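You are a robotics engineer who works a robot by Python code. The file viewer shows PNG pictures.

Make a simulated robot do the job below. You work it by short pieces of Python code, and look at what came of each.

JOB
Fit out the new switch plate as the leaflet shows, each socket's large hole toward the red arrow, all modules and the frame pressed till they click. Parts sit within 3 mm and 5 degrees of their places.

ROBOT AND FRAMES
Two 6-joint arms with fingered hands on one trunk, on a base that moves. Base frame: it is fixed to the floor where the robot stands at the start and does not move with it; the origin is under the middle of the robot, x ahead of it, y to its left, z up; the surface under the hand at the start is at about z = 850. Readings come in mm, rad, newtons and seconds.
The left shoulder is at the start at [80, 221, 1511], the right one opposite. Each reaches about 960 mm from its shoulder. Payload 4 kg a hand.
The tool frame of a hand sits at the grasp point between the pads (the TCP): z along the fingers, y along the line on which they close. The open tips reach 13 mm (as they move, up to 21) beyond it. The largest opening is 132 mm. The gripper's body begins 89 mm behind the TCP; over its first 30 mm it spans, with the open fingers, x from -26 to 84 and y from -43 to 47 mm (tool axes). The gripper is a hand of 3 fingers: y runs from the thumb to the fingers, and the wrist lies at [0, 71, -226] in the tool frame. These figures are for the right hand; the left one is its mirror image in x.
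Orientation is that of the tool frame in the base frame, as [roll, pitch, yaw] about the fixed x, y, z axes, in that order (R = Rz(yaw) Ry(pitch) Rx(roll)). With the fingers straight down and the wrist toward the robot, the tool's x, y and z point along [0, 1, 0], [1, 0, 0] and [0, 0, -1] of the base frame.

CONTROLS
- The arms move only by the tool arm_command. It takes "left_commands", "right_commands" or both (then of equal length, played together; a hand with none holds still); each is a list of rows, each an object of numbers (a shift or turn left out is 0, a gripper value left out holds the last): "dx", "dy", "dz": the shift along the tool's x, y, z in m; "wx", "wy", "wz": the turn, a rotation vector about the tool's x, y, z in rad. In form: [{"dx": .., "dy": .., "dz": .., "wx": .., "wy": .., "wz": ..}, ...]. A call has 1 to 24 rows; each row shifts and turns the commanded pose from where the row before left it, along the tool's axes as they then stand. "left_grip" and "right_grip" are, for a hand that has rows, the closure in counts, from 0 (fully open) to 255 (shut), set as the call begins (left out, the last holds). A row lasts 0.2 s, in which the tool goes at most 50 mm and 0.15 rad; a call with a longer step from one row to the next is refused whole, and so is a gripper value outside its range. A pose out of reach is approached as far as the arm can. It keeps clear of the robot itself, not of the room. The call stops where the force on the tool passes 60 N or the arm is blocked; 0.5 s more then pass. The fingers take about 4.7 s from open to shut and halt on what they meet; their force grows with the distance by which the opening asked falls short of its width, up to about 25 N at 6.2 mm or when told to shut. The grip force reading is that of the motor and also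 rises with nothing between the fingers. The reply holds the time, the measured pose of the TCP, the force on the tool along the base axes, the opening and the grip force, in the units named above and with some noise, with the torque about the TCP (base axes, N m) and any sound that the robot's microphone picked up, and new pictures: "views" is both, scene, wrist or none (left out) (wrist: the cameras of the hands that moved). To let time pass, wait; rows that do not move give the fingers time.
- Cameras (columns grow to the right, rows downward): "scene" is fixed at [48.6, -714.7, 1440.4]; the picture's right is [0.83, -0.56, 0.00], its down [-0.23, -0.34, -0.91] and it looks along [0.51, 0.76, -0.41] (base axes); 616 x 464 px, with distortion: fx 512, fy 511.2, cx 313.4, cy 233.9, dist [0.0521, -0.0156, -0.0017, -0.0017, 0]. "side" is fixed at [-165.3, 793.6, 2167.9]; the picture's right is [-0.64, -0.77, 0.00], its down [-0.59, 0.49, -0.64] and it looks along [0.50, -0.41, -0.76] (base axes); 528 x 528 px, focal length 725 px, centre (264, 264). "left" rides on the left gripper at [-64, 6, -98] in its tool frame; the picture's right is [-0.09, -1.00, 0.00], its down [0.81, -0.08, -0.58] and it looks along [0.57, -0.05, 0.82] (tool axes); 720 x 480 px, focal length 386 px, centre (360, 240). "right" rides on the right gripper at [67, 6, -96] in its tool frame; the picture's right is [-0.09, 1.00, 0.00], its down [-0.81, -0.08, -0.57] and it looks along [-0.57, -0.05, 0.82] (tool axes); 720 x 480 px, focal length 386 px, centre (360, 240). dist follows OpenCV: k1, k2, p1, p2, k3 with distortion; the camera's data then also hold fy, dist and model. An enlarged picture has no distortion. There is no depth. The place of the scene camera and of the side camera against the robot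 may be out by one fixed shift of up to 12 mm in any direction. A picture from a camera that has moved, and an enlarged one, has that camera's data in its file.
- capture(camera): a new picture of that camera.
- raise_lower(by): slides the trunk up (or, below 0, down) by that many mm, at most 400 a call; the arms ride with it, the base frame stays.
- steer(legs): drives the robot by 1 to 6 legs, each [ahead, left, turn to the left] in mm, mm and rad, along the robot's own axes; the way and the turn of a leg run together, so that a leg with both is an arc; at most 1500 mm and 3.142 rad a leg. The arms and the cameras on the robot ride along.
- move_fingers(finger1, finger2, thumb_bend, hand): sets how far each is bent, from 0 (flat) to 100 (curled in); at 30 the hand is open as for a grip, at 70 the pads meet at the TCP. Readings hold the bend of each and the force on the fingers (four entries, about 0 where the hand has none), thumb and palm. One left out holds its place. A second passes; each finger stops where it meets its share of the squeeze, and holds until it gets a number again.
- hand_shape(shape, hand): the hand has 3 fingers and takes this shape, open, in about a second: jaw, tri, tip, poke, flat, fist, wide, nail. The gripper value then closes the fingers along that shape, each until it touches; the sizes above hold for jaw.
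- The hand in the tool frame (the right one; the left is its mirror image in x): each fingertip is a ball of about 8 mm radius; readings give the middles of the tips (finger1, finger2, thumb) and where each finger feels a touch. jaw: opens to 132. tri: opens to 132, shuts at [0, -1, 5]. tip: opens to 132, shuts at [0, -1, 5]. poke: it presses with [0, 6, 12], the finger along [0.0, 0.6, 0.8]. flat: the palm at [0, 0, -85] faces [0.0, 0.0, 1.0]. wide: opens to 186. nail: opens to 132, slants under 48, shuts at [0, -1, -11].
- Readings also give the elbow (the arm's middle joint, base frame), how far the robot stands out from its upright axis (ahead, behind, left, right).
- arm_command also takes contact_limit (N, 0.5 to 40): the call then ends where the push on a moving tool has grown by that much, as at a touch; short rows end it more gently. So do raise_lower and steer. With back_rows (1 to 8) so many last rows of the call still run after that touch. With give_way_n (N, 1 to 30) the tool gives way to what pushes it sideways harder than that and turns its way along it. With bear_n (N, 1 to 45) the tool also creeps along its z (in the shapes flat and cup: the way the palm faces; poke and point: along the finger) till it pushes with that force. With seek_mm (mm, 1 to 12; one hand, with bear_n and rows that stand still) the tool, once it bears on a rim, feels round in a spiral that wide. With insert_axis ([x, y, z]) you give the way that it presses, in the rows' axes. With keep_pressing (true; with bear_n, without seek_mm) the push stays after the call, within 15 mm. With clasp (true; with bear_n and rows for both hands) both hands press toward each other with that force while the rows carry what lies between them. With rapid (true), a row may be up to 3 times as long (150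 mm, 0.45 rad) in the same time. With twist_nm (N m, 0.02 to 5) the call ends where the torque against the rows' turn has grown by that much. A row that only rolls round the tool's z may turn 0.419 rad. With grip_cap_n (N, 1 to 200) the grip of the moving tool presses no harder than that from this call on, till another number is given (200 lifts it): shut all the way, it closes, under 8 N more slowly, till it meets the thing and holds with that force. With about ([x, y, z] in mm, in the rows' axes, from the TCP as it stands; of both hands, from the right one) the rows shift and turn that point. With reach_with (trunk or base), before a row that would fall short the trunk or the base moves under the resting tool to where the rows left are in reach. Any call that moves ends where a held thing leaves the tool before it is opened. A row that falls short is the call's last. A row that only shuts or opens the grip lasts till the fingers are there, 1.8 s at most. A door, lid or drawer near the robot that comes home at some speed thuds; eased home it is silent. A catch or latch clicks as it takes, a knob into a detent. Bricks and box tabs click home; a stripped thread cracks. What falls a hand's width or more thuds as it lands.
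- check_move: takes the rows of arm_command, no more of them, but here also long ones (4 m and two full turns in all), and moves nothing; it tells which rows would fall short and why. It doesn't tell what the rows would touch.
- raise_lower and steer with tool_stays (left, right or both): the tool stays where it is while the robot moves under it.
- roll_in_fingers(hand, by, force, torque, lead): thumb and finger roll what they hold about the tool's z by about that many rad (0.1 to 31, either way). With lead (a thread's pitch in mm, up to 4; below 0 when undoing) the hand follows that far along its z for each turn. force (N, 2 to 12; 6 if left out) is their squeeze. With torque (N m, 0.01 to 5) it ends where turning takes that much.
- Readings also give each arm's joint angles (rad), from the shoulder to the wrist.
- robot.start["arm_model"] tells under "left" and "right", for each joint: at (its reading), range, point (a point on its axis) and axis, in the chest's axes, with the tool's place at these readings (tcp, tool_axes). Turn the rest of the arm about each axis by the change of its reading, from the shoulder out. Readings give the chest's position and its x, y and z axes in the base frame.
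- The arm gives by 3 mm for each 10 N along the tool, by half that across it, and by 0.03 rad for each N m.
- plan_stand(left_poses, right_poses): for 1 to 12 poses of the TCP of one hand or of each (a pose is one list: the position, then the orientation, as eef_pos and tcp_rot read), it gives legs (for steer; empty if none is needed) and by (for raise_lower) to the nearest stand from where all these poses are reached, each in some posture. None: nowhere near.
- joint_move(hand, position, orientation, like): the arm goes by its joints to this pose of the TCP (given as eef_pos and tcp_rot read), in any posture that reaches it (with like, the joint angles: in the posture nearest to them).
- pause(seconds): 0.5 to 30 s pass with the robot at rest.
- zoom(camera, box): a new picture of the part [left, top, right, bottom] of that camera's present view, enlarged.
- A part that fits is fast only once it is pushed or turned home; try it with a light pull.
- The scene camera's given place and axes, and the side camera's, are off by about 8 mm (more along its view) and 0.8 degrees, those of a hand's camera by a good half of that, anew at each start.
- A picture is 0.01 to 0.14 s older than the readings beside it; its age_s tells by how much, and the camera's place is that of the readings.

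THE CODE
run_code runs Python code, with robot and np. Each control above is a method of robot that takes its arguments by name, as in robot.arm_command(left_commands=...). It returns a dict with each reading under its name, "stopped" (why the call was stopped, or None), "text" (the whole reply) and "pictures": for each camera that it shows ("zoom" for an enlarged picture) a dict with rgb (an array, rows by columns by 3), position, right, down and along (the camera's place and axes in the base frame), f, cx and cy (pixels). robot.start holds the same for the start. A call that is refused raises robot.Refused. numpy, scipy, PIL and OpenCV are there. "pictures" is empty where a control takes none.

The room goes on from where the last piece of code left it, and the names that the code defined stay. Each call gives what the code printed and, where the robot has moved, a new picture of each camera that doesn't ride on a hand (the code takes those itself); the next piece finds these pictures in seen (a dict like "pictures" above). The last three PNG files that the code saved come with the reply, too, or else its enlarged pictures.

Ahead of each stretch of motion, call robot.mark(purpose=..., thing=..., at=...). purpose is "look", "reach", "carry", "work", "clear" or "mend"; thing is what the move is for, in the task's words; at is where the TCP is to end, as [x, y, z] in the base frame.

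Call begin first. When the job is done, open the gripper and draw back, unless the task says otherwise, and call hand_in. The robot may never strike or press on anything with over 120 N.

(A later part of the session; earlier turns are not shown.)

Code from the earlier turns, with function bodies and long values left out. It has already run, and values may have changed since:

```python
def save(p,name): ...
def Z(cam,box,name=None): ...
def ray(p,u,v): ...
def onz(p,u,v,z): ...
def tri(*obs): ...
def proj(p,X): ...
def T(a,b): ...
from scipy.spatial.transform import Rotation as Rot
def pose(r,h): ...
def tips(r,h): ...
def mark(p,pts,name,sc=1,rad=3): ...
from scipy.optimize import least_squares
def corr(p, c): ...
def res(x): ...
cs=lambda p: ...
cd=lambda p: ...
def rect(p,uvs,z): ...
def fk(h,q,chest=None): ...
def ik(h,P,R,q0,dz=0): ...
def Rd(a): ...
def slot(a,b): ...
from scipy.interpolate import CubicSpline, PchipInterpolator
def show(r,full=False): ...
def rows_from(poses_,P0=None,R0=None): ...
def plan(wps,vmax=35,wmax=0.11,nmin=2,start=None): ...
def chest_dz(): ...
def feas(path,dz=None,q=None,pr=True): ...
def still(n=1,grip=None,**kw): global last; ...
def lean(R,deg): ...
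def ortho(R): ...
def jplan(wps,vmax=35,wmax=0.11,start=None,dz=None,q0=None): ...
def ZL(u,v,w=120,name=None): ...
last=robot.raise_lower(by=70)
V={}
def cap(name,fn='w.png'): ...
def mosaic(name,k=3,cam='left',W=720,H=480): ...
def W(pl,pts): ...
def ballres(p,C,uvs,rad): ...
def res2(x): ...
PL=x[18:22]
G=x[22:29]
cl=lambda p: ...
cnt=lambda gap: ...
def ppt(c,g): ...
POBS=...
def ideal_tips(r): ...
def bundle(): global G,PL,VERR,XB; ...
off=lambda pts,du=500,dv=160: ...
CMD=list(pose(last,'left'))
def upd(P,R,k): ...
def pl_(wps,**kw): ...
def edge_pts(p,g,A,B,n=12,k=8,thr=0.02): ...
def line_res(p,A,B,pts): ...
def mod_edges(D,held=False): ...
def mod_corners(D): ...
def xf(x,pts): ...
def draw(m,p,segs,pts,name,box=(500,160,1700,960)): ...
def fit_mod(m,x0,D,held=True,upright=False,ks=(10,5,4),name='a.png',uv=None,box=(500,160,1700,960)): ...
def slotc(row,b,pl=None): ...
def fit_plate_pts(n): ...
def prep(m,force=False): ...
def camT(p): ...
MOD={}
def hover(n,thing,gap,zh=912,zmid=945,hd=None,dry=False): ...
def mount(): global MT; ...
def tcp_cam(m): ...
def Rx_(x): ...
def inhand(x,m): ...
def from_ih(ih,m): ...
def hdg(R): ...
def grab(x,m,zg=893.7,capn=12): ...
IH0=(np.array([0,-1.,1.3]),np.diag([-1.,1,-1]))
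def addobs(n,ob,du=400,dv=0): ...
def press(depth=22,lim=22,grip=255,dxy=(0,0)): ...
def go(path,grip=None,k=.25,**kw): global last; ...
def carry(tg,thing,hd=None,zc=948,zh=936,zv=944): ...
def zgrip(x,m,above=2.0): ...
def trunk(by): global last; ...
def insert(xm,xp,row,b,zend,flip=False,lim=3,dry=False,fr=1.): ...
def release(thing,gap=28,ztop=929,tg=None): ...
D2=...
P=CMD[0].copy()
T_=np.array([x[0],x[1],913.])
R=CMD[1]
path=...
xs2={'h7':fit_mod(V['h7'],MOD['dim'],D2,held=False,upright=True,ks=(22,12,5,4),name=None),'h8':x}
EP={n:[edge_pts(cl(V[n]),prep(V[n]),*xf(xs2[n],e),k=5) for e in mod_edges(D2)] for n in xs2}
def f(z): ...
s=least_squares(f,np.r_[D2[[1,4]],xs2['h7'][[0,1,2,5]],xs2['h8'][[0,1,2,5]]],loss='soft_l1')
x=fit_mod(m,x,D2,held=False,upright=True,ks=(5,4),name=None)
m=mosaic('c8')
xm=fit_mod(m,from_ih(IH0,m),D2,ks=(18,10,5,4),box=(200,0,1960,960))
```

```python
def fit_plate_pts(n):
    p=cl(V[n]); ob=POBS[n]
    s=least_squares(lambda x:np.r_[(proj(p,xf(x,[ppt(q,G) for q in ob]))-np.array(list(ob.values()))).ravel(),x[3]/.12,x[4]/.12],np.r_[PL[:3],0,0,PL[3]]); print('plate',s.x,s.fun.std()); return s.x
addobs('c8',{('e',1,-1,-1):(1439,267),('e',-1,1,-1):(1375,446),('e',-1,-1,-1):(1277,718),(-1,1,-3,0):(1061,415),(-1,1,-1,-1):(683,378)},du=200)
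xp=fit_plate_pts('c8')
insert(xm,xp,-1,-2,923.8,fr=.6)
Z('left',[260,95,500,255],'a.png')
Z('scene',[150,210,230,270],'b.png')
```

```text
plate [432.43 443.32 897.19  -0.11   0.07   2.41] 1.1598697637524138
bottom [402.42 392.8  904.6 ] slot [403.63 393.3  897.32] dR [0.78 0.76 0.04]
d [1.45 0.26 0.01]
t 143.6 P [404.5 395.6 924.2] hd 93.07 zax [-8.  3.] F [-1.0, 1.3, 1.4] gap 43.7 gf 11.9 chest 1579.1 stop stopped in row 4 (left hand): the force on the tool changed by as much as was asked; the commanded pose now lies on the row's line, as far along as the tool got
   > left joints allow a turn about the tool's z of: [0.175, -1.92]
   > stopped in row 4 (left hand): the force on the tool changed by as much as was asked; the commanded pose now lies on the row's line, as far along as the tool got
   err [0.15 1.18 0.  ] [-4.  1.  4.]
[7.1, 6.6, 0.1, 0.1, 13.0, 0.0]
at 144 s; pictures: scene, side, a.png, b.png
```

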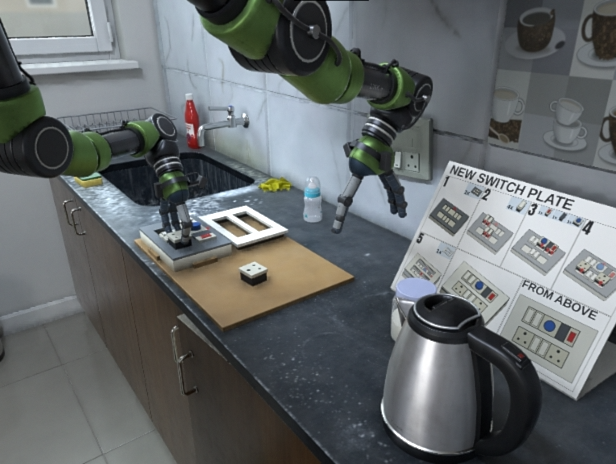

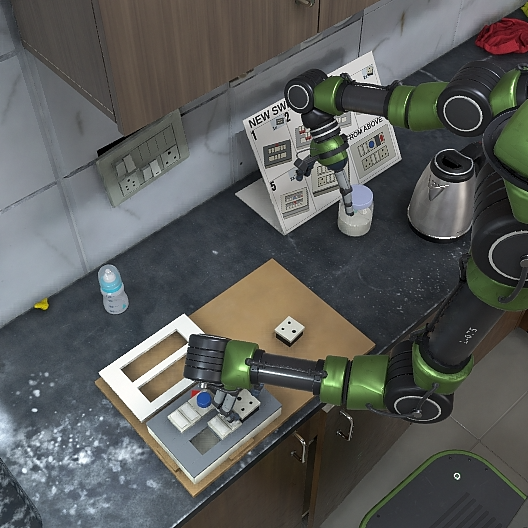

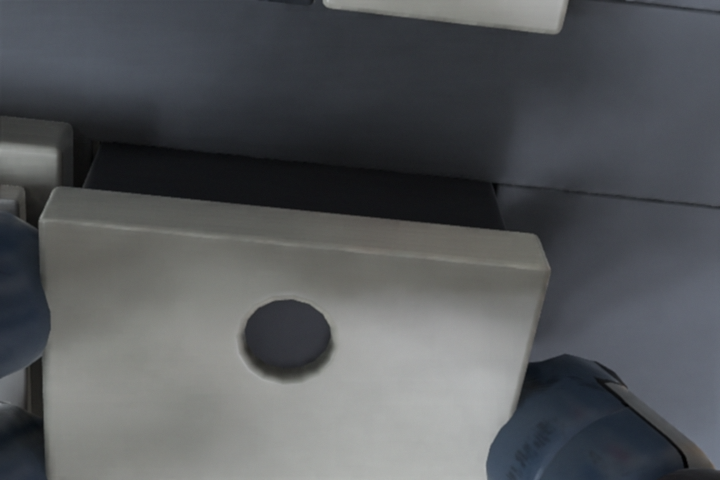

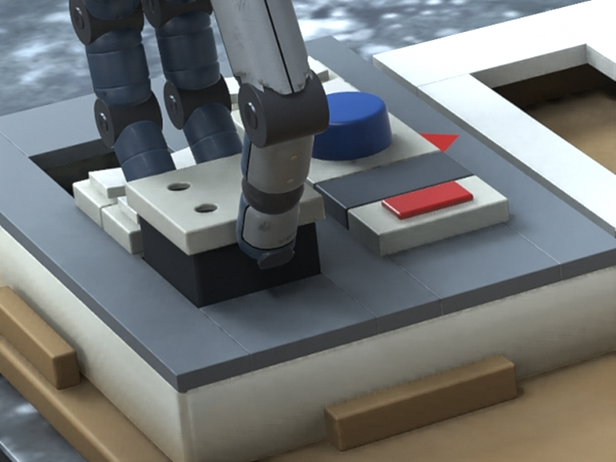

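```python
P=CMD[0].copy(); R=CMD[1]
robot.mark(purpose='work',thing='first socket (press till it clicks)',at=[float(P[0]),float(P[1]),919])
go([(P+[0,0,.3],R),(P+[0,0,.6],R),(P+[-.3,-.3,1.2],R)],grip=cnt(52))
Z('left',[260,95,500,255],'a.png')
Z('scene',[150,210,230,270],'b.png')
```

```text
t 145.0 P [403.8 395.  925.7] hd 93.18 zax [-6.  4.] F [-0.9, -0.3, -0.5] gap 51.6 gf 0.2 chest 1579.2 stop None
   > left joints allow a turn about the tool's z of: [0.175, -1.92]
   err [-0.27  0.7   0.3 ] [-3. -1.  6.]
at 145 s; pictures: scene, side, a.png, b.png
```

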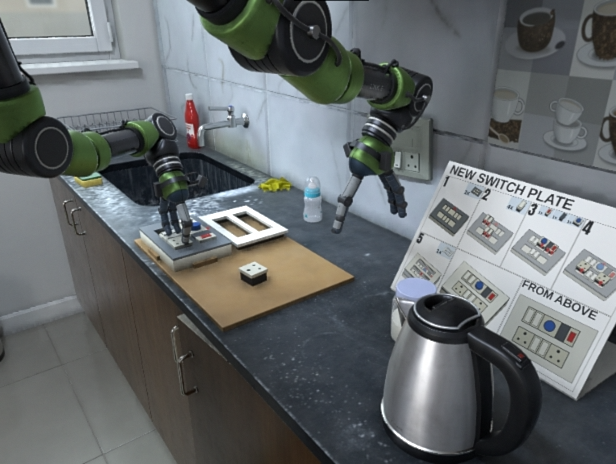

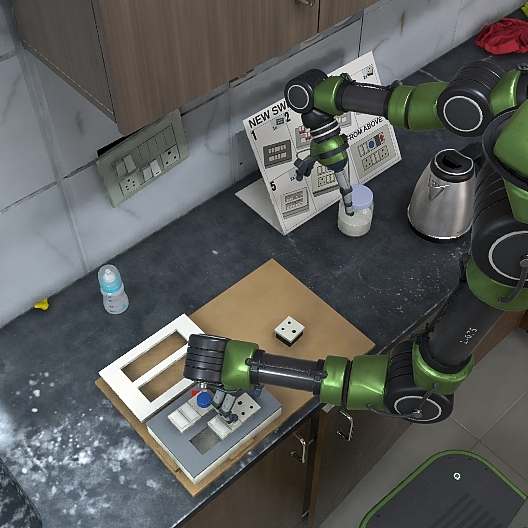

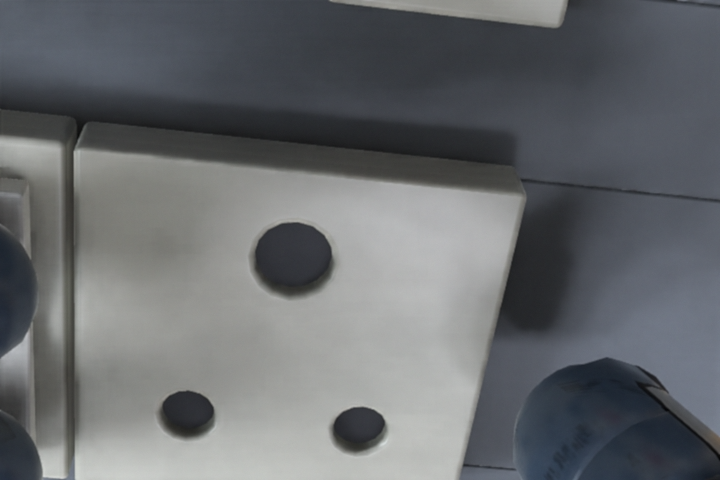

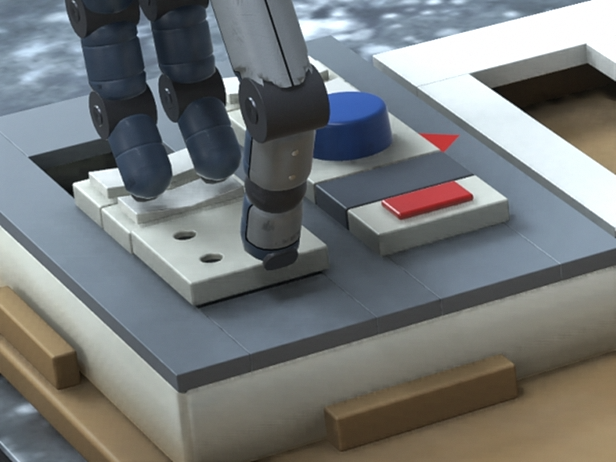

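```python
P=CMD[0].copy(); R=Rd(92.8)
go([(P+np.array([-.7,-3,0])*t+[0,0,.8*np.sin(np.pi*t)-t],R) for t in np.linspace(0,1,7)[1:]],grip=cnt(14)); print(last['left_fingertips'])
ok=press(depth=26,grip=None,lim=25); print(ok)
Z('scene',[150,210,230,270],'b.png')
def leanaz(R,P,deg):
    az=np.arctan2(P[1]-221,P[0]-80); ax=np.array([np.sin(az),-np.cos(az),0]); return Rot.from_rotvec(ax*np.radians(deg)).as_matrix()@R
def need_lean(P,hd,q):
    for ln in np.arange(0,40,1.):
        q2,e=ik('left',P,leanaz(Rd(hd),P,ln),q,chest_dz())
        if e<1e-3 and q2[5]>-1.975: return ln,q2
    return 99,q
def turn_path(pts,ts,h0,h1,n):
    fp=PchipInterpolator(ts,np.array(pts,float))
    v=np.minimum(1,np.minimum((np.arange(n)+.6)/2.2,(n-np.arange(n)-.5)/2.4)); u=np.cumsum(v)/v.sum()
    q=np.array(last['left_joint angles']); out=[]
    for t in u:
        hd=h0+(h1-h0)*t; ln,q=need_lean(fp(t),hd,q); out.append((fp(t),hd,ln,q))
    return out
x=MOD['sockB']; P=CMD[0].copy(); T_=np.array([x[0],x[1],913.]); L=lambda t,z:np.r_[(P+(T_-P)*t)[:2],z]
tp=turn_path([P,L(.02,931),L(.2,937),L(.6,930),L(.93,922),T_],[0,.06,.22,.55,.87,1],92.8,x[5]-90,24)
for a in tp: print(a[0],round(a[1]),a[2],a[3])
```

```text
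t 146.7 P [403.9 391.1 923.5] hd 93.18 zax [-6.  4.] F [1.4, -0.4, 0.7] gap 12.9 gf 0.0 chest 1579.2 stop None
   > left joints allow a turn about the tool's z of: [0.175, -1.92]
   err [ 0.59 -0.37 -0.98] [4. 6. 7.]
[[-12.1, 11.7, 4.2], [12.2, 11.6, 4.3], [-0.5, -12.1, 3.4]]
t 148.7 P [405.3 392.1 917.3] hd 92.61 zax [-3.  3.] F [-0.2, 0.1, 0.1] gap 11.4 gf 11.2 chest 1578.7 stop stopped in row 8 (left hand): the force on the tool changed by as much as was asked; the commanded pose now lies on the row's line, as far along as the tool got
   > left joints allow a turn about the tool's z of: [0.175, -1.92]
   > heard: snap
   > stopped in row 8 (left hand): the force on the tool changed by as much as was asked; the commanded pose now lies on the row's line, as far along as the tool got
   err [1.85 0.72 0.  ] [ 2.  2. -5.]
True
[403.93 391.06 920.88] 91 0.0 [ 0.64  0.07  0.    1.43  0.58 -1.9   1.02]
[404.96 388.85 929.18] 85 0.0 [ 0.62  0.08  0.    1.45  0.56 -1.97  0.96]
[407.56 383.28 933.08] 77 5.0 [ 0.6   0.04  0.    1.51  0.5  -1.97  0.82]
[412.19 373.39 935.35] 69 9.0 [ 0.56  0.01  0.    1.56  0.45 -1.97  0.7 ]
[417.7  361.6  936.66] 61 12.0 [ 0.51 -0.01  0.    1.59  0.4  -1.97  0.59]
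[422.88 350.51 936.99] 53 14.0 [ 0.46 -0.02  0.    1.61  0.34 -1.97  0.49]
[427.86 339.85 936.66] 45 16.0 [ 0.41 -0.04  0.    1.62  0.28 -1.96  0.39]
[432.98 328.89 935.93] 37 17.0 [ 0.36 -0.04  0.    1.62  0.22 -1.96  0.3 ]
[438.18 317.76 934.92] 29 18.0 [ 0.31 -0.04  0.    1.62  0.15 -1.96  0.2 ]
[443.37 306.64 933.72] 21 18.0 [ 0.26 -0.03  0.    1.61  0.09 -1.96  0.12]
[448.5  295.67 932.43] 13 18.0 [ 0.21 -0.02  0.    1.6   0.02 -1.96  0.03]
[453.49 284.99 931.16] 5 18.0 [ 0.16 -0.01  0.    1.59 -0.05 -1.96 -0.06]
[458.26 274.78 930.01] -3 17.0 [ 0.11  0.01  0.    1.56 -0.11 -1.96 -0.15]
[462.99 264.66 929.01] -10 16.0 [ 0.06  0.02  0.    1.54 -0.18 -1.96 -0.25]
[467.8  254.35 928.08] -18 14.0 [ 0.02  0.05  0.    1.5  -0.25 -1.97 -0.35]
[472.57 244.16 927.15] -26 12.0 [-0.03  0.08  0.    1.47 -0.31 -1.97 -0.45]
[477.14 234.37 926.14] -34 9.0 [-0.07  0.11  0.    1.41 -0.38 -1.97 -0.57]
[481.38 225.29 924.99] -42 6.0 [-0.1   0.15  0.    1.36 -0.44 -1.97 -0.69]
[485.16 217.21 923.63] -50 1.0 [-0.13  0.2   0.    1.27 -0.49 -1.97 -0.82]
[488.32 210.43 921.99] -58 0.0 [-0.16  0.21  0.    1.26 -0.54 -1.92 -0.93]
[490.94 204.82 919.52] -66 0.0 [-0.18  0.2   0.    1.27 -0.59 -1.86 -1.03]
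[493.15 200.09 916.12] -74 0.0 [-0.2   0.18  0.    1.28 -0.62 -1.78 -1.12]
[494.32 197.59 913.78] -79 0.0 [-0.21  0.17  0.    1.28 -0.64 -1.74 -1.18]
[494.68 196.84 913.  ] -81 0.0 [-0.22  0.17  0.    1.29 -0.65 -1.72 -1.2 ]
at 149 s; pictures: scene, side, b.png
```

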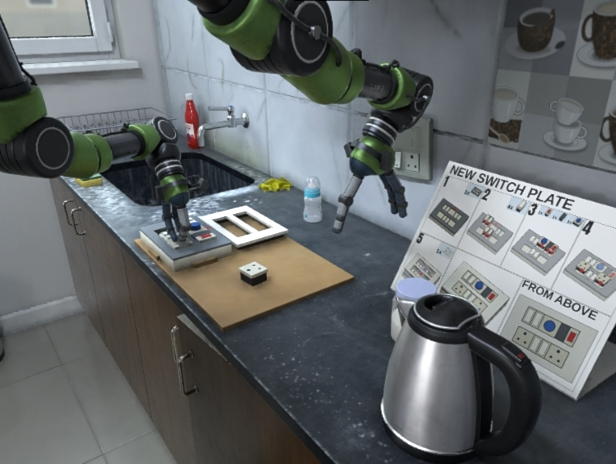

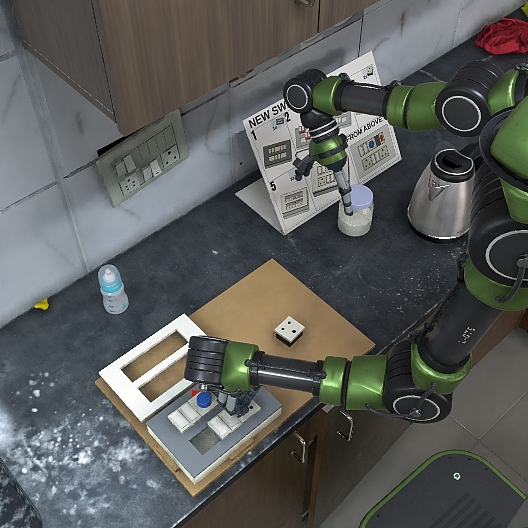

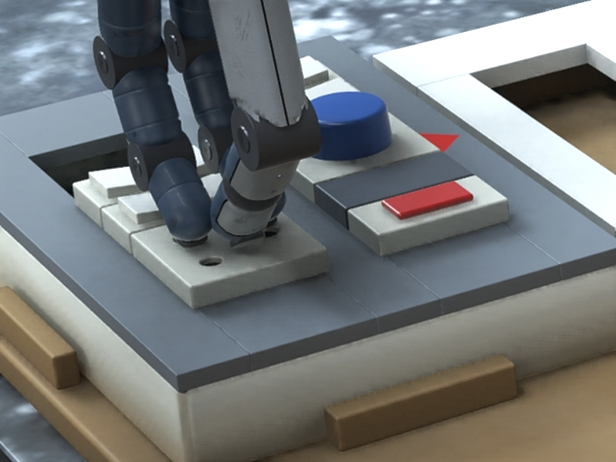

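```python
def smooth_lean(tp,slope=3.2,marg=1.):
    ln=np.array([a[2] for a in tp]); l=np.where(ln>0,ln+marg,0.); n=len(l)
    l=np.array([max(l[j]-slope*abs(i-j) for j in range(n)) for i in range(n)]); l=np.maximum(l,0)
    return l,[(a[0],leanaz(Rd(a[1]),a[0],k)) for a,k in zip(tp,l)]
def maxstep(path):
    rows=rows_from(path,*CMD); return max(np.linalg.norm([r['dx'],r['dy'],r['dz']]) for r in rows),max(np.linalg.norm([r['wx'],r['wy'],r['wz']]) for r in rows)
T_=np.array([x[0],x[1],918.])
tp=turn_path([P,L(.02,931),L(.2,938),L(.6,932),L(.93,924),T_],[0,.06,.22,.55,.87,1],92.8,-69,24)
l,path=smooth_lean(tp); print(l,maxstep(path),feas(path,pr=False))
c=robot.check_move(left_commands=rows_from(path,*CMD)); print(c['text'])
if c['text'].startswith('every row') and maxstep(path)[1]<.149:
    robot.mark(purpose='reach',thing='second socket',at=[float(x[0]),float(x[1]),894])
    go(path,grip=cnt(60))
    x0=MOD['sockB'].copy(); x0[5]-=180
    m=mosaic('h9'); x=fit_mod(m,x0,D2,held=False,upright=True,ks=(25,14,5,4),box=(200,0,1960,960))
```

```text
[ 0.   2.8  6.   9.  12.  14.  16.  17.  18.  19.  19.  19.  19.  18.  17.  16.  14.  11.   8.   4.8  1.6  0.   0.   0. ] (np.float64(0.013115875032198623), np.float64(0.14085577169775182)) (np.float64(1.8382430862194913e-07), array([-0.2 ,  0.2 ,  0.  ,  1.25, -0.59, -1.83, -1.05]))
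every row is in reach
left fingertips at the last pose, as now bent (base frame): [[485.0, 187.0, 917.0], [508.0, 195.0, 917.0], [492.0, 202.0, 920.0]]
t 154.1 P [494.1 197.  920.3] hd -69.14 zax [-1.  1.] F [-0.3, 0.0, 0.2] gap 60.8 gf 0.1 chest 1580.3 stop None
   > left joints allow a turn about the tool's z of: [1.92, -0.349]
   err [-0.58  0.16  2.3 ] [ 1.  1. -3.]
fit [ 495.62  198.3   891.61    0.02    0.02 -170.74] med res 0.27 115
at 154 s; pictures: scene, side, a.png
```

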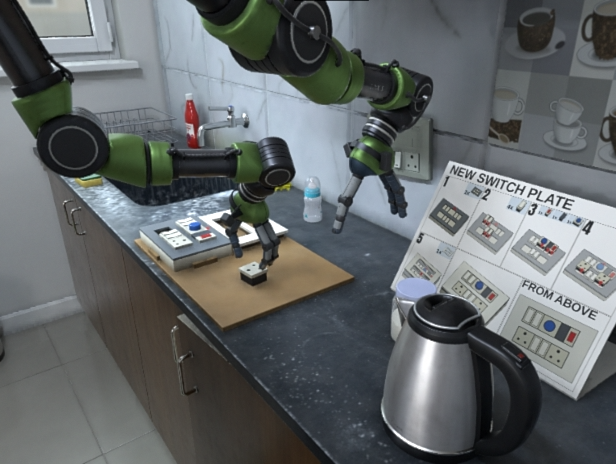

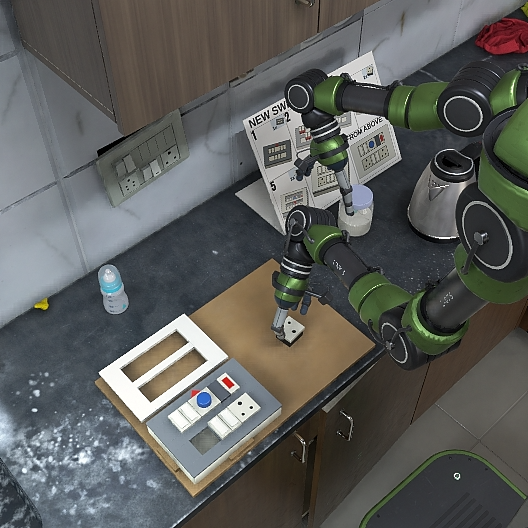

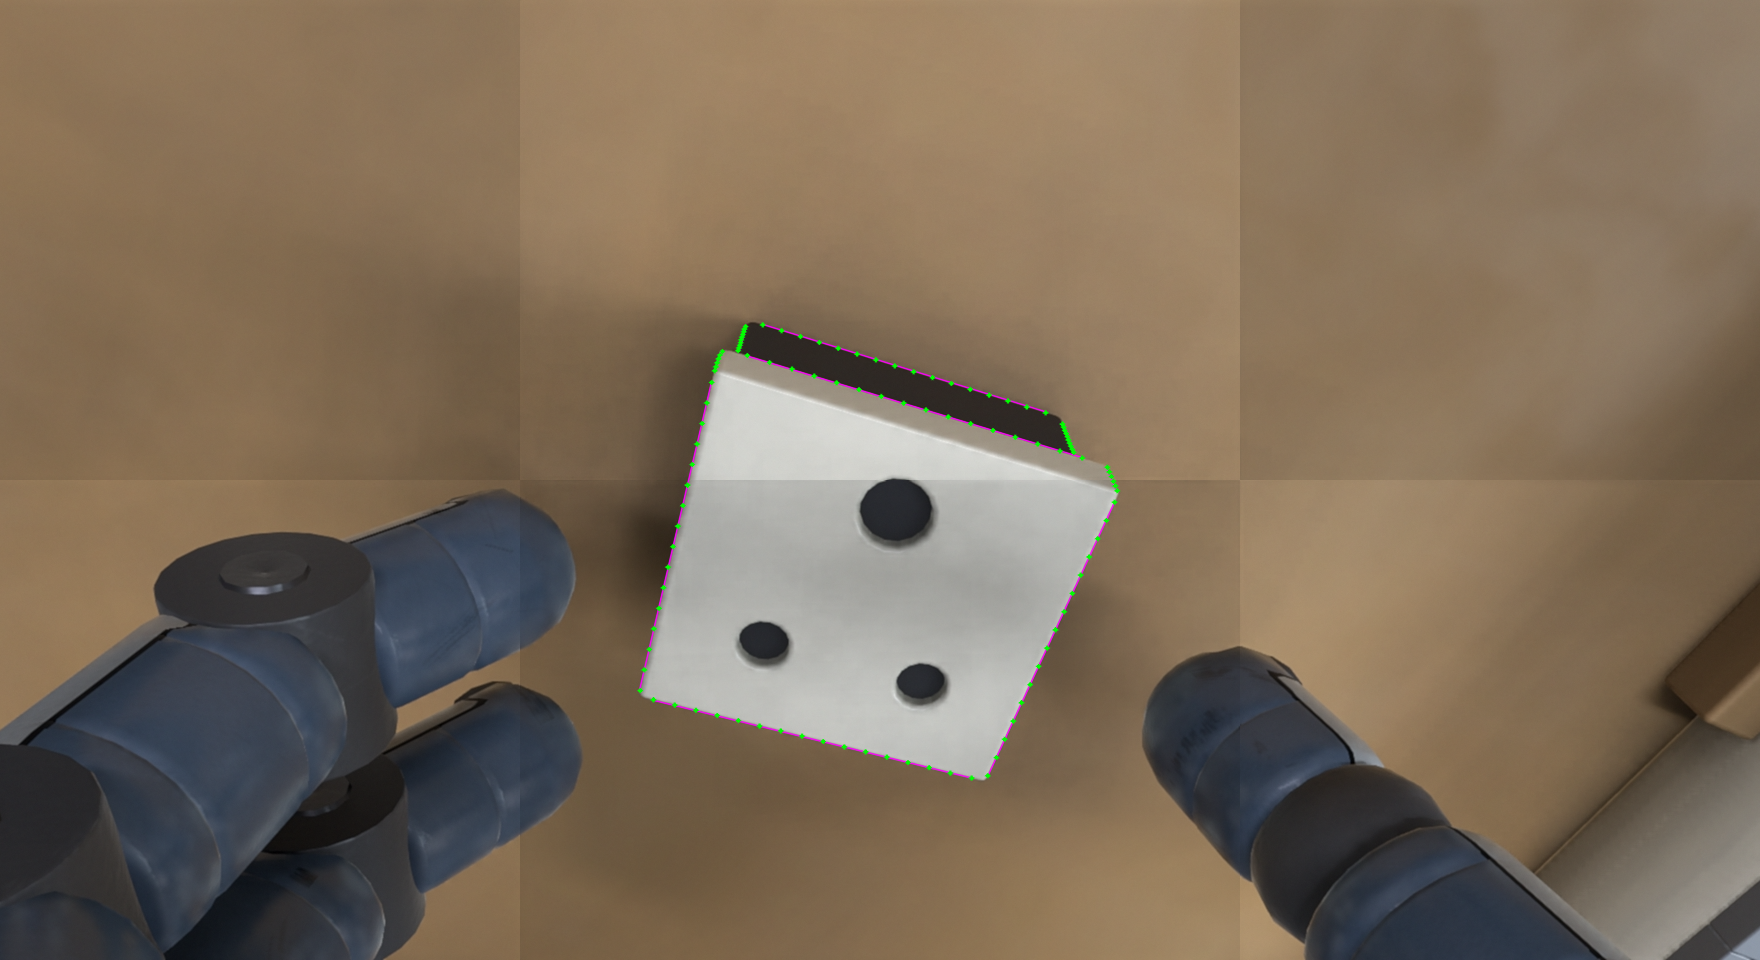

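```python
Pc,Rc=tcp_cam(m); dh=(x[5]+90-hdg(Rc)+180)%360-180; R=Rd(hdg(CMD[1])+dh); d=x[:3]+0.7*R[:,1]-Pc
zr=(Pc[2]-x[2]+last['left_eef_pos'][2]-892)/2; print(d,dh,Pc[2]-x[2],zr,CMD[0])
T_=CMD[0]+d; T_[2]=CMD[0][2]-zr+2.2
go(pl_([(T_+[0,0,15],R),(T_,R)],vmax=12,wmax=.1))
still(1,grip=255,grip_cap_n=12); print(last.get('left_touch'),last['left_finger forces'])
P=CMD[0].copy(); tg=slotc(-1,2)+[.3,.8,0]
tp=turn_path([P,P+[-2,2,17],(445,250,932),(413,325,955),(402,440,951),np.r_[tg[:2]+[0,-1],946]],[0,.1,.58,.74,.9,1],hdg(CMD[1]),86,24)
l,path=smooth_lean(tp); print(l,maxstep(path),feas(path,pr=False))
cor=np.array([[a*20,b*22,32] for a in(1,-1) for b in(1,-1)])
for Pp,Rp in path: C_=Pp+cor@Rp.T; print(Pp,round(hdg(Rp)),'low',round(C_[:,2].min()),'xmax',round(C_[:,0].max()),'ymax',round(C_[:,1].max()))
c=robot.check_move(left_commands=rows_from(path,*CMD)); print(c['text'])
m=mosaic('g9'); xm=fit_mod(m,from_ih(IH0,m),D2,ks=(18,10,5,4)); print(inhand(xm,m))
```

```text
[ -0.02   1.38 -27.11] -11.670192189358943 27.108154181672717 27.704077090836336 [494.53 196.88 918.58]
t 156.3 P [493.5 197.5 893.4] hd -80.72 zax [0. 6.] F [0.6, -0.8, 0.2] gap 60.8 gf 0.0 chest 1580.3 stop None
   > left joints allow a turn about the tool's z of: [1.571, -1.047]
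   err [-1.01 -0.76  0.33] [ 6. -0. -0.]
t 157.9 P [493.4 197.6 893.2] hd -80.72 zax [0. 6.] F [0.8, 0.7, -0.6] gap 44.0 gf 12.0 chest 1580.3 stop None
   > left joints allow a turn about the tool's z of: [1.571, -1.047]
[[-10.8, 24.6, 4.6], [12.8, 24.1, 4.8], [0.3, -24.1, 4.3]] [5.7, 5.5, 0.1, 0.0, 11.1, 0.0]
[ 0.   0.   0.   0.   2.6  5.8  9.  12.  14.  16.  17.  18.  18.  18.  19.  20.  20.  19.  19.  17.  15.  12.  10.   9. ] (np.float64(0.03532069229101668), np.float64(0.14446662037782967)) (np.float64(1.4358786267898483e-08), array([ 0.82,  0.15,  0.  ,  1.42,  0.47, -1.95,  0.73]))
[494.15 198.17 895.6 ] -79 low 864 xmax 518 ymax 224
[493.63 198.68 902.23] -73 low 870 xmax 519 ymax 226
[492.5  199.83 909.36] -65 low 877 xmax 520 ymax 228
[490.9  201.35 912.94] -58 low 881 xmax 520 ymax 231
[488.51 203.44 915.66] -50 low 882 xmax 519 ymax 233
[485.4  206.14 917.79] -43 low 883 xmax 518 ymax 236
[481.63 209.47 919.48] -35 low 883 xmax 516 ymax 238
[477.28 213.46 920.9 ] -28 low 884 xmax 512 ymax 241
[472.42 218.15 922.23] -20 low 885 xmax 507 ymax 244
[467.11 223.56 923.62] -12 low 886 xmax 501 ymax 248
[461.43 229.71 925.25] -5 low 888 xmax 493 ymax 252
[455.44 236.65 927.28] 3 low 890 xmax 487 ymax 258
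[449.22 244.4  929.88] 11 low 892 xmax 483 ymax 269
[442.54 253.59 933.55] 19 low 895 xmax 478 ymax 280
[432.75 270.78 941.29] 27 low 902 xmax 470 ymax 300
[421.99 294.56 949.99] 35 low 910 xmax 460 ymax 326
[413.81 320.9  954.89] 43 low 915 xmax 452 ymax 353
[409.43 350.27 954.66] 50 low 915 xmax 447 ymax 384
[406.07 385.41 953.55] 58 low 914 xmax 443 ymax 419
[403.44 420.33 952.04] 66 low 913 xmax 438 ymax 454
[401.29 449.36 950.4 ] 73 low 912 xmax 433 ymax 481
[399.54 473.97 948.19] 80 low 911 xmax 428 ymax 503
[398.7  487.73 946.57] 85 low 910 xmax 425 ymax 515
[398.48 492.04 946.  ] 86 low 910 xmax 423 ymax 519
every row is in reach
left fingertips at the last pose, as now bent (base frame): [[413.0, 522.0, 946.0], [389.0, 524.0, 943.0], [397.0, 462.0, 939.0]]
fit [ 495.4   198.29  891.75   -0.59   -0.11 -170.93] med res 0.45 121
(array([ 1.11, -1.61,  0.71]), array([[-1., -0.,  0.],
       [-0.,  1.,  0.],
       [-0.,  0., -1.]]))
at 158 s; pictures: scene, side, a.png
```

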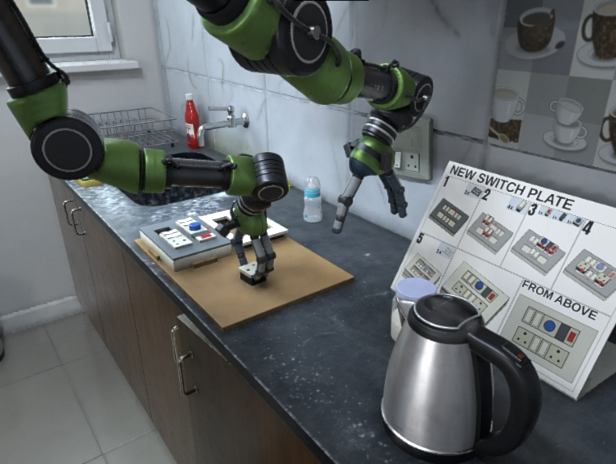

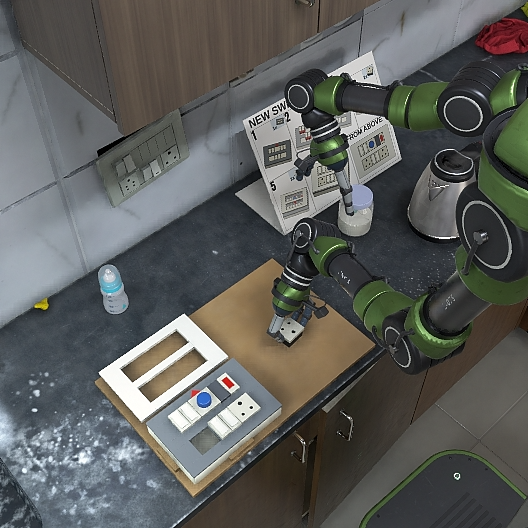

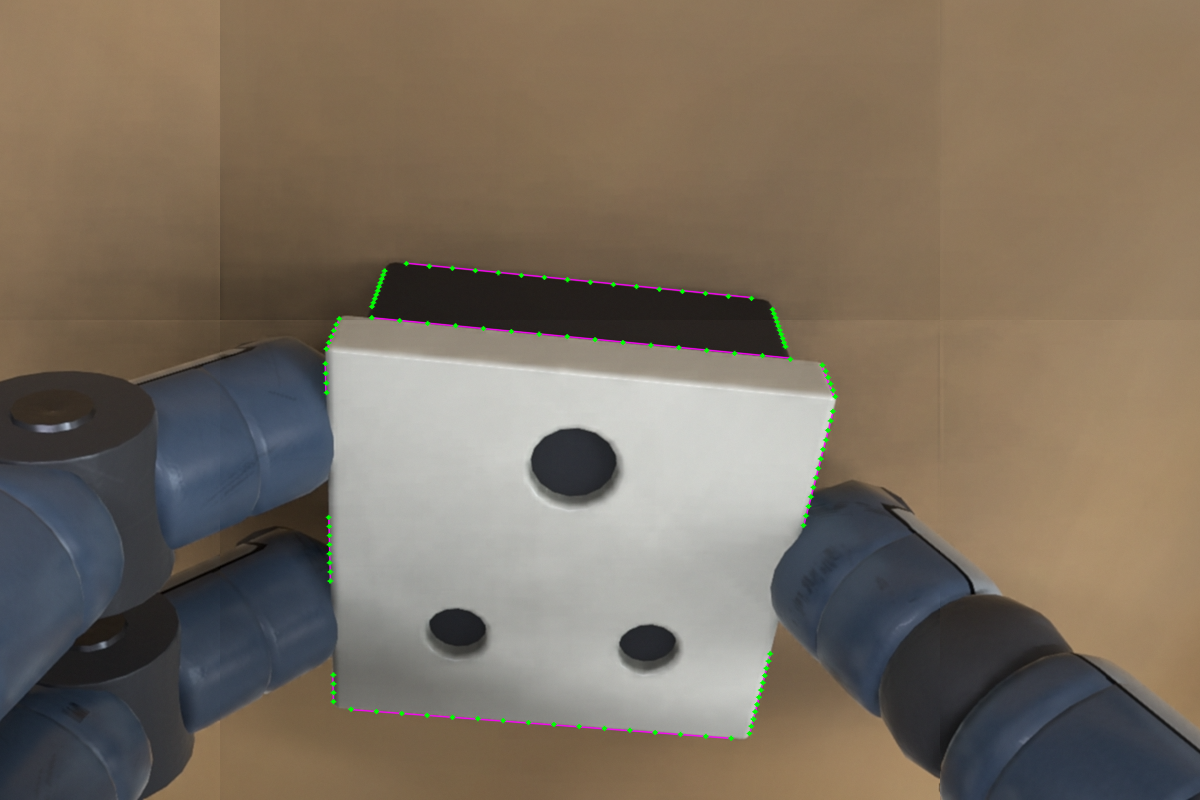

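```python
P=CMD[0].copy(); tg=slotc(-1,2)+[.9,1.6,0]
tp=turn_path([P,P+[-2,2,18],(445,250,936),(412,325,962),(400,440,960),np.r_[tg[:2]+[-2,-2],954]],[0,.1,.58,.74,.9,1],hdg(CMD[1]),86,24)
l,path=smooth_lean(tp); print(l,maxstep(path)); e,q=feas(path,pr=False)
path2=[(np.r_[tg[:2]+o,z],leanaz(Rd(h),tg,ln)) for o,z,h,ln in [(-1.5,953,88,10),(-1,950.5,91.5,6),(-.5,947,92.8,2.5),(0,943.5,92.8,.5),(0,939,92.8,0),(0,935.5,92.8,0)]]
print(e,feas(path2,q=q,pr=False))
for Pp,Rp in path[14:]+path2: C_=Pp+cor@Rp.T; print(Pp,round(hdg(Rp)),'low',round(C_[:,2].min()),'xmax',round(C_[:,0].max()),'y',round(C_[:,1].min()),round(C_[:,1].max()))
c=robot.check_move(left_commands=rows_from(path,*CMD)); print(c['text'])
if c['text'].startswith('every row') and maxstep(path)[1]<.149:
    robot.mark(purpose='carry',thing='second socket',at=[float(tg[0]),float(tg[1]),924])
    go(path,k=.1); go(path2)
    m=mosaic('c9'); xm=fit_mod(m,from_ih(IH0,m),D2,ks=(18,10,5,4),box=(200,0,2160,960))
```

```text
[ 0.   0.   0.   0.4  3.6  6.8 10.  13.  15.  17.  18.  18.  19.  19.  20.  21.  21.  21.  20.  19.  17.  14.  12.  11. ] (np.float64(0.03537061134950916), np.float64(0.14447841331224967))
8.537422280795637e-08 (np.float64(3.497986473131726e-08), array([ 0.83,  0.25,  0.  ,  1.25,  0.52, -1.97,  0.88]))
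[432.49 270.78 946.51] 27 low 907 xmax 470 y 245 300
[421.4  294.56 956.34] 35 low 916 xmax 460 y 268 326
[412.87 320.9  961.87] 43 low 922 xmax 452 y 295 354
[408.08 350.28 961.86] 51 low 922 xmax 446 y 325 384
[404.29 385.44 961.38] 58 low 921 xmax 441 y 361 420
[401.4  420.36 960.61] 66 low 921 xmax 436 y 398 454
[399.36 449.34 959.51] 73 low 920 xmax 432 y 428 482
[397.83 473.87 956.9 ] 80 low 919 xmax 427 y 454 504
[397.21 487.55 954.75] 85 low 917 xmax 424 y 468 516
[397.08 491.84 954.  ] 87 low 917 xmax 423 y 472 519
[397.58 492.34 953.  ] 88 low 916 xmax 422 y 473 519
[398.08 492.84 950.5 ] 92 low 916 xmax 421 y 473 517
[398.58 493.34 947.  ] 93 low 914 xmax 421 y 471 517
[399.08 493.84 943.5 ] 93 low 911 xmax 420 y 471 517
[399.08 493.84 939.  ] 93 low 907 xmax 420 y 471 517
[399.08 493.84 935.5 ] 93 low 904 xmax 420 y 471 517
every row is in reach
left fingertips at the last pose, as now bent (base frame): [[412.0, 521.0, 956.0], [388.0, 523.0, 952.0], [396.0, 462.0, 947.0]]
t 163.2 P [396.7 493.3 954.7] hd 86.60 zax [148. 126.] F [-0.3, -0.7, -0.3] gap 43.6 gf 12.0 chest 1579.8 stop None
   > left joints allow a turn about the tool's z of: [0.175, -2.269]
   err [-0.38  1.46  0.7 ] [ 2. -3.  1.]
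t 165.2 P [399.4 494.7 936.8] hd 92.78 zax [-4. -1.] F [0.7, 0.1, -0.4] gap 43.6 gf 11.9 chest 1579.8 stop None
   > left joints allow a turn about the tool's z of: [0.0, -2.094]
   err [0.32 0.86 1.3 ] [-1.  4. -0.]
fit [398.16 491.55 936.2   -0.43  -0.14   2.32] med res 0.45 117
at 165 s; pictures: scene, side, a.png
```

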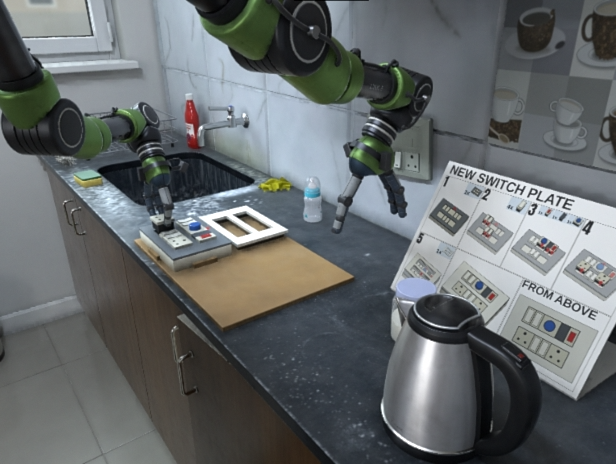

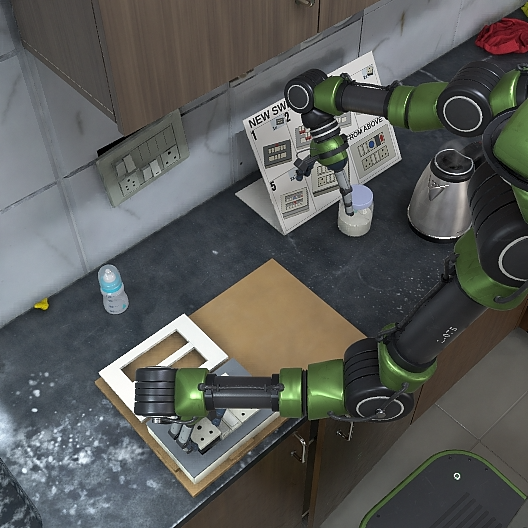

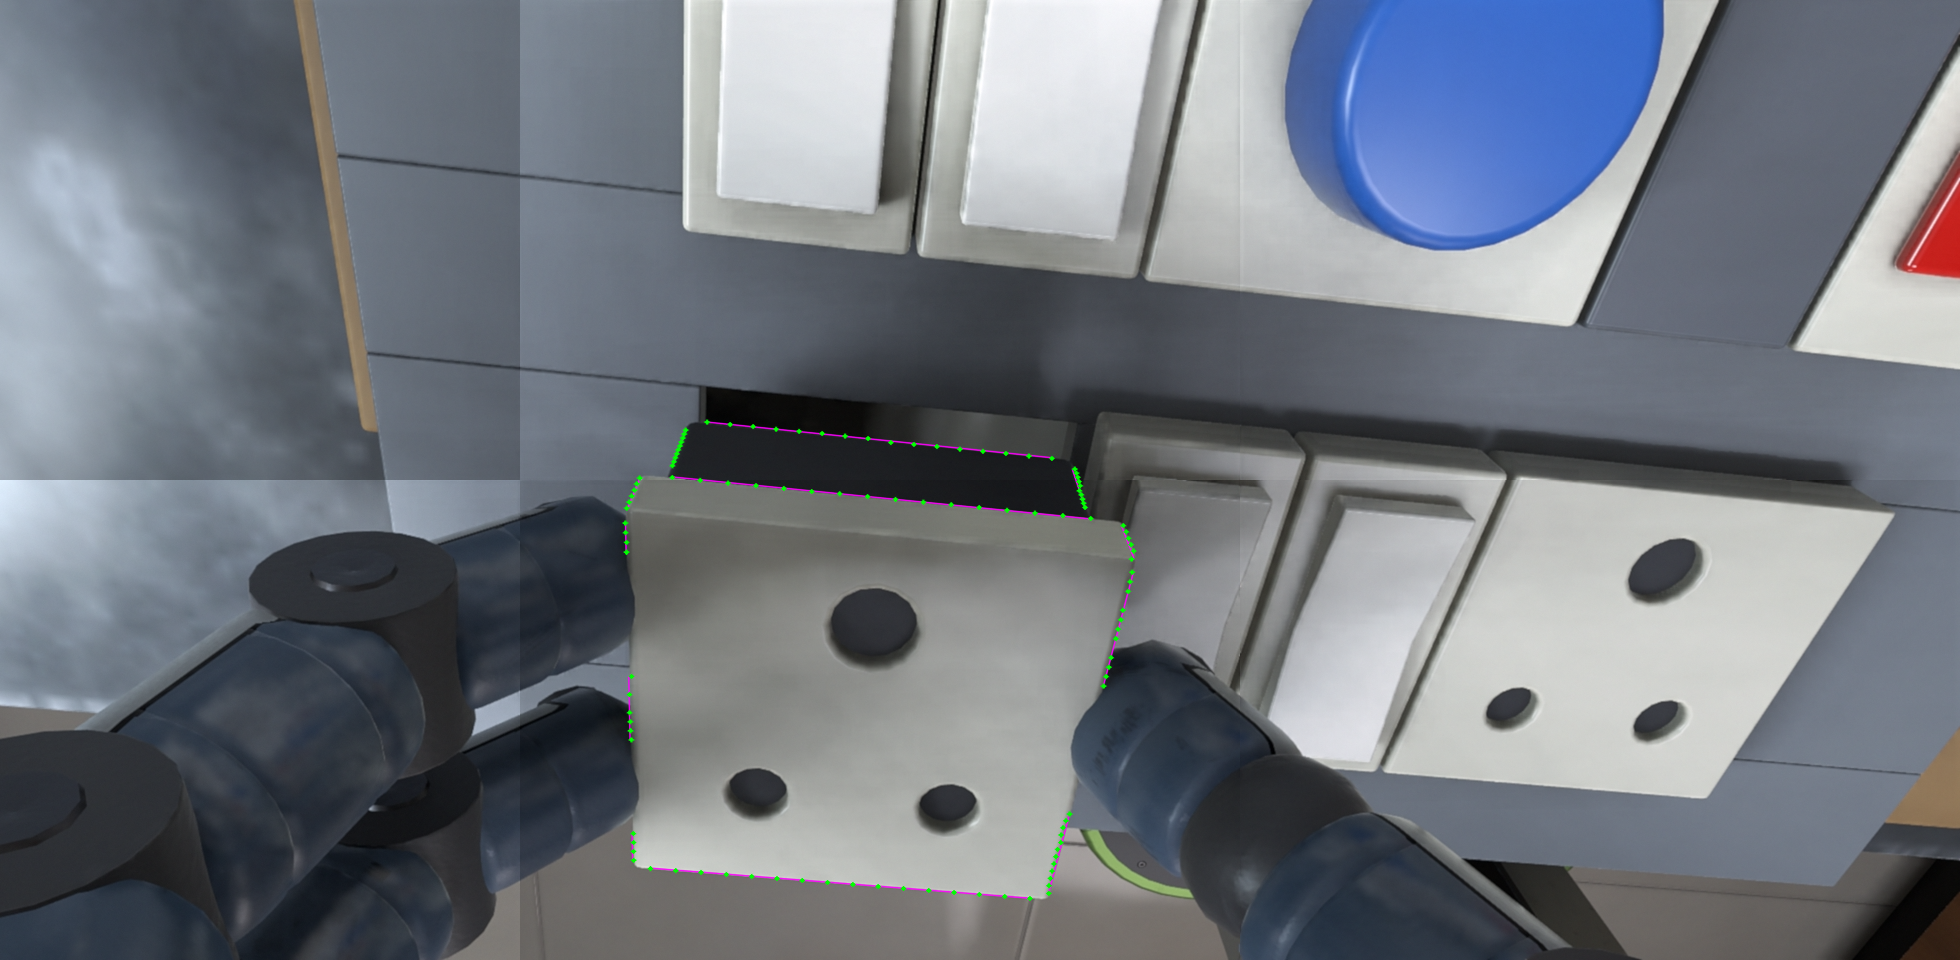

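```python
addobs('c9',{('e',1,-1,1):(337,155),('e',-1,1,1):(366,353),(-1,1,3,0):(699,386),(-1,1,1,1):(1077,422),('e',-1,-1,-1):(1922,774),('o',-1,-1):(1835,886)},du=200)
xp=fit_plate_pts('c9')
insert(xm,xp,-1,2,923.3,fr=.5)
Z('left',[260,95,500,255],'a.png')
Z('scene',[130,200,210,260],'b.png')
Z('side',[175,405,235,465],'c.png')
```

```text
plate [432.18 442.9  898.61  -0.14   0.07   2.6 ] 0.8020008712445642
bottom [398.25 491.33 906.2 ] slot [399.12 490.21 898.53] dR [0.28 0.23 0.28]
d [ 0.93 -1.19  0.  ]
t 166.4 P [400.5 493.9 924.3] hd 92.78 zax [-4. -1.] F [-0.4, 0.5, 0.6] gap 43.6 gf 12.1 chest 1579.8 stop None
   > left joints allow a turn about the tool's z of: [0.175, -2.094]
   err [0.42 1.04 1.  ] [-3.  1. -5.]
[5.6, 5.6, 0.1, 0.0, 12.2, 0.0]
at 166 s; pictures: scene, side, a.png, b.png, c.png
```

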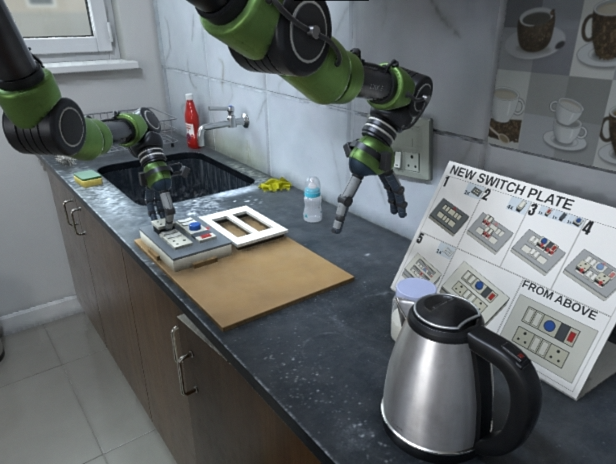

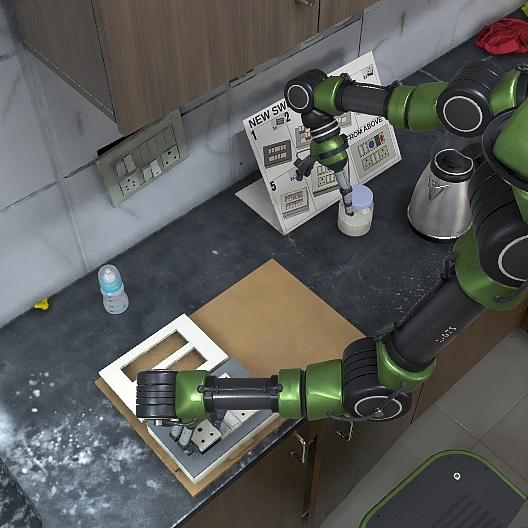

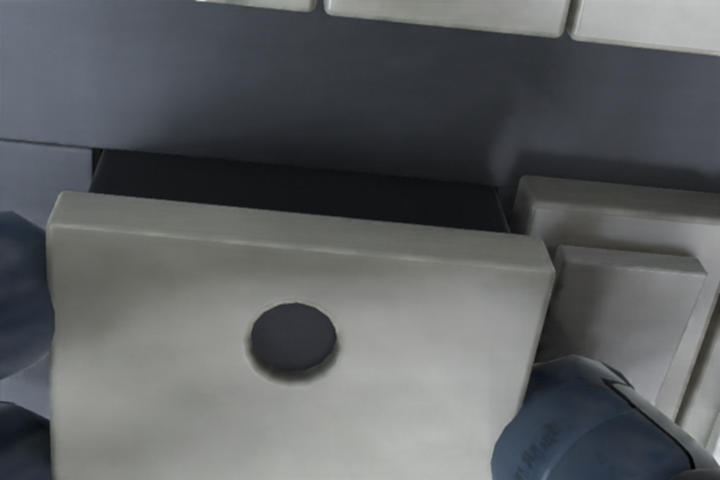

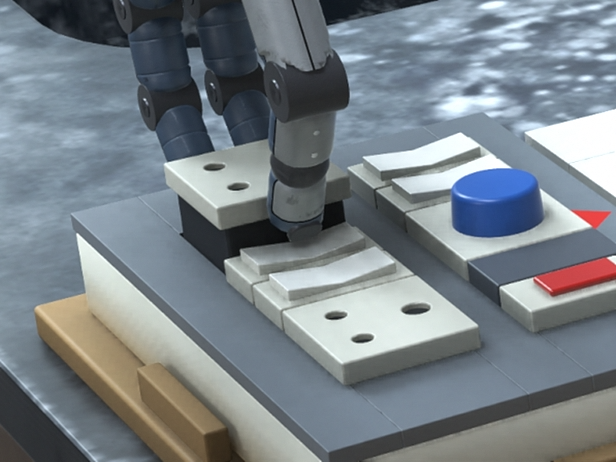

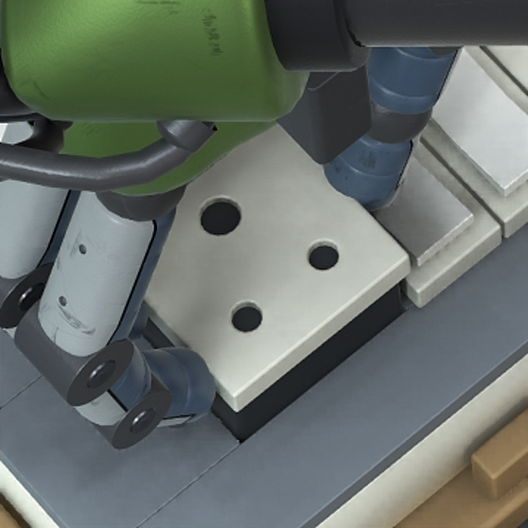

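```python
P=CMD[0].copy(); R=CMD[1]
robot.mark(purpose='work',thing='second socket (press till it clicks)',at=[float(P[0]),float(P[1]),919])
go([(P+[0,0,0],R),(P+[0,0,.4],R),(P+[0,0,1.2],R)],grip=cnt(52))
Z('left',[260,95,500,255],'a.png')
Z('scene',[130,200,210,260],'b.png')
```

```text
t 168.2 P [400.8 492.5 925.6] hd 92.84 zax [-4. -1.] F [0.6, -0.7, -1.0] gap 51.2 gf 0.1 chest 1579.8 stop None
   > left joints allow a turn about the tool's z of: [0.175, -2.094]
   err [ 0.61 -0.62  0.85] [-2.  1. -3.]
at 168 s; pictures: scene, side, a.png, b.png
```

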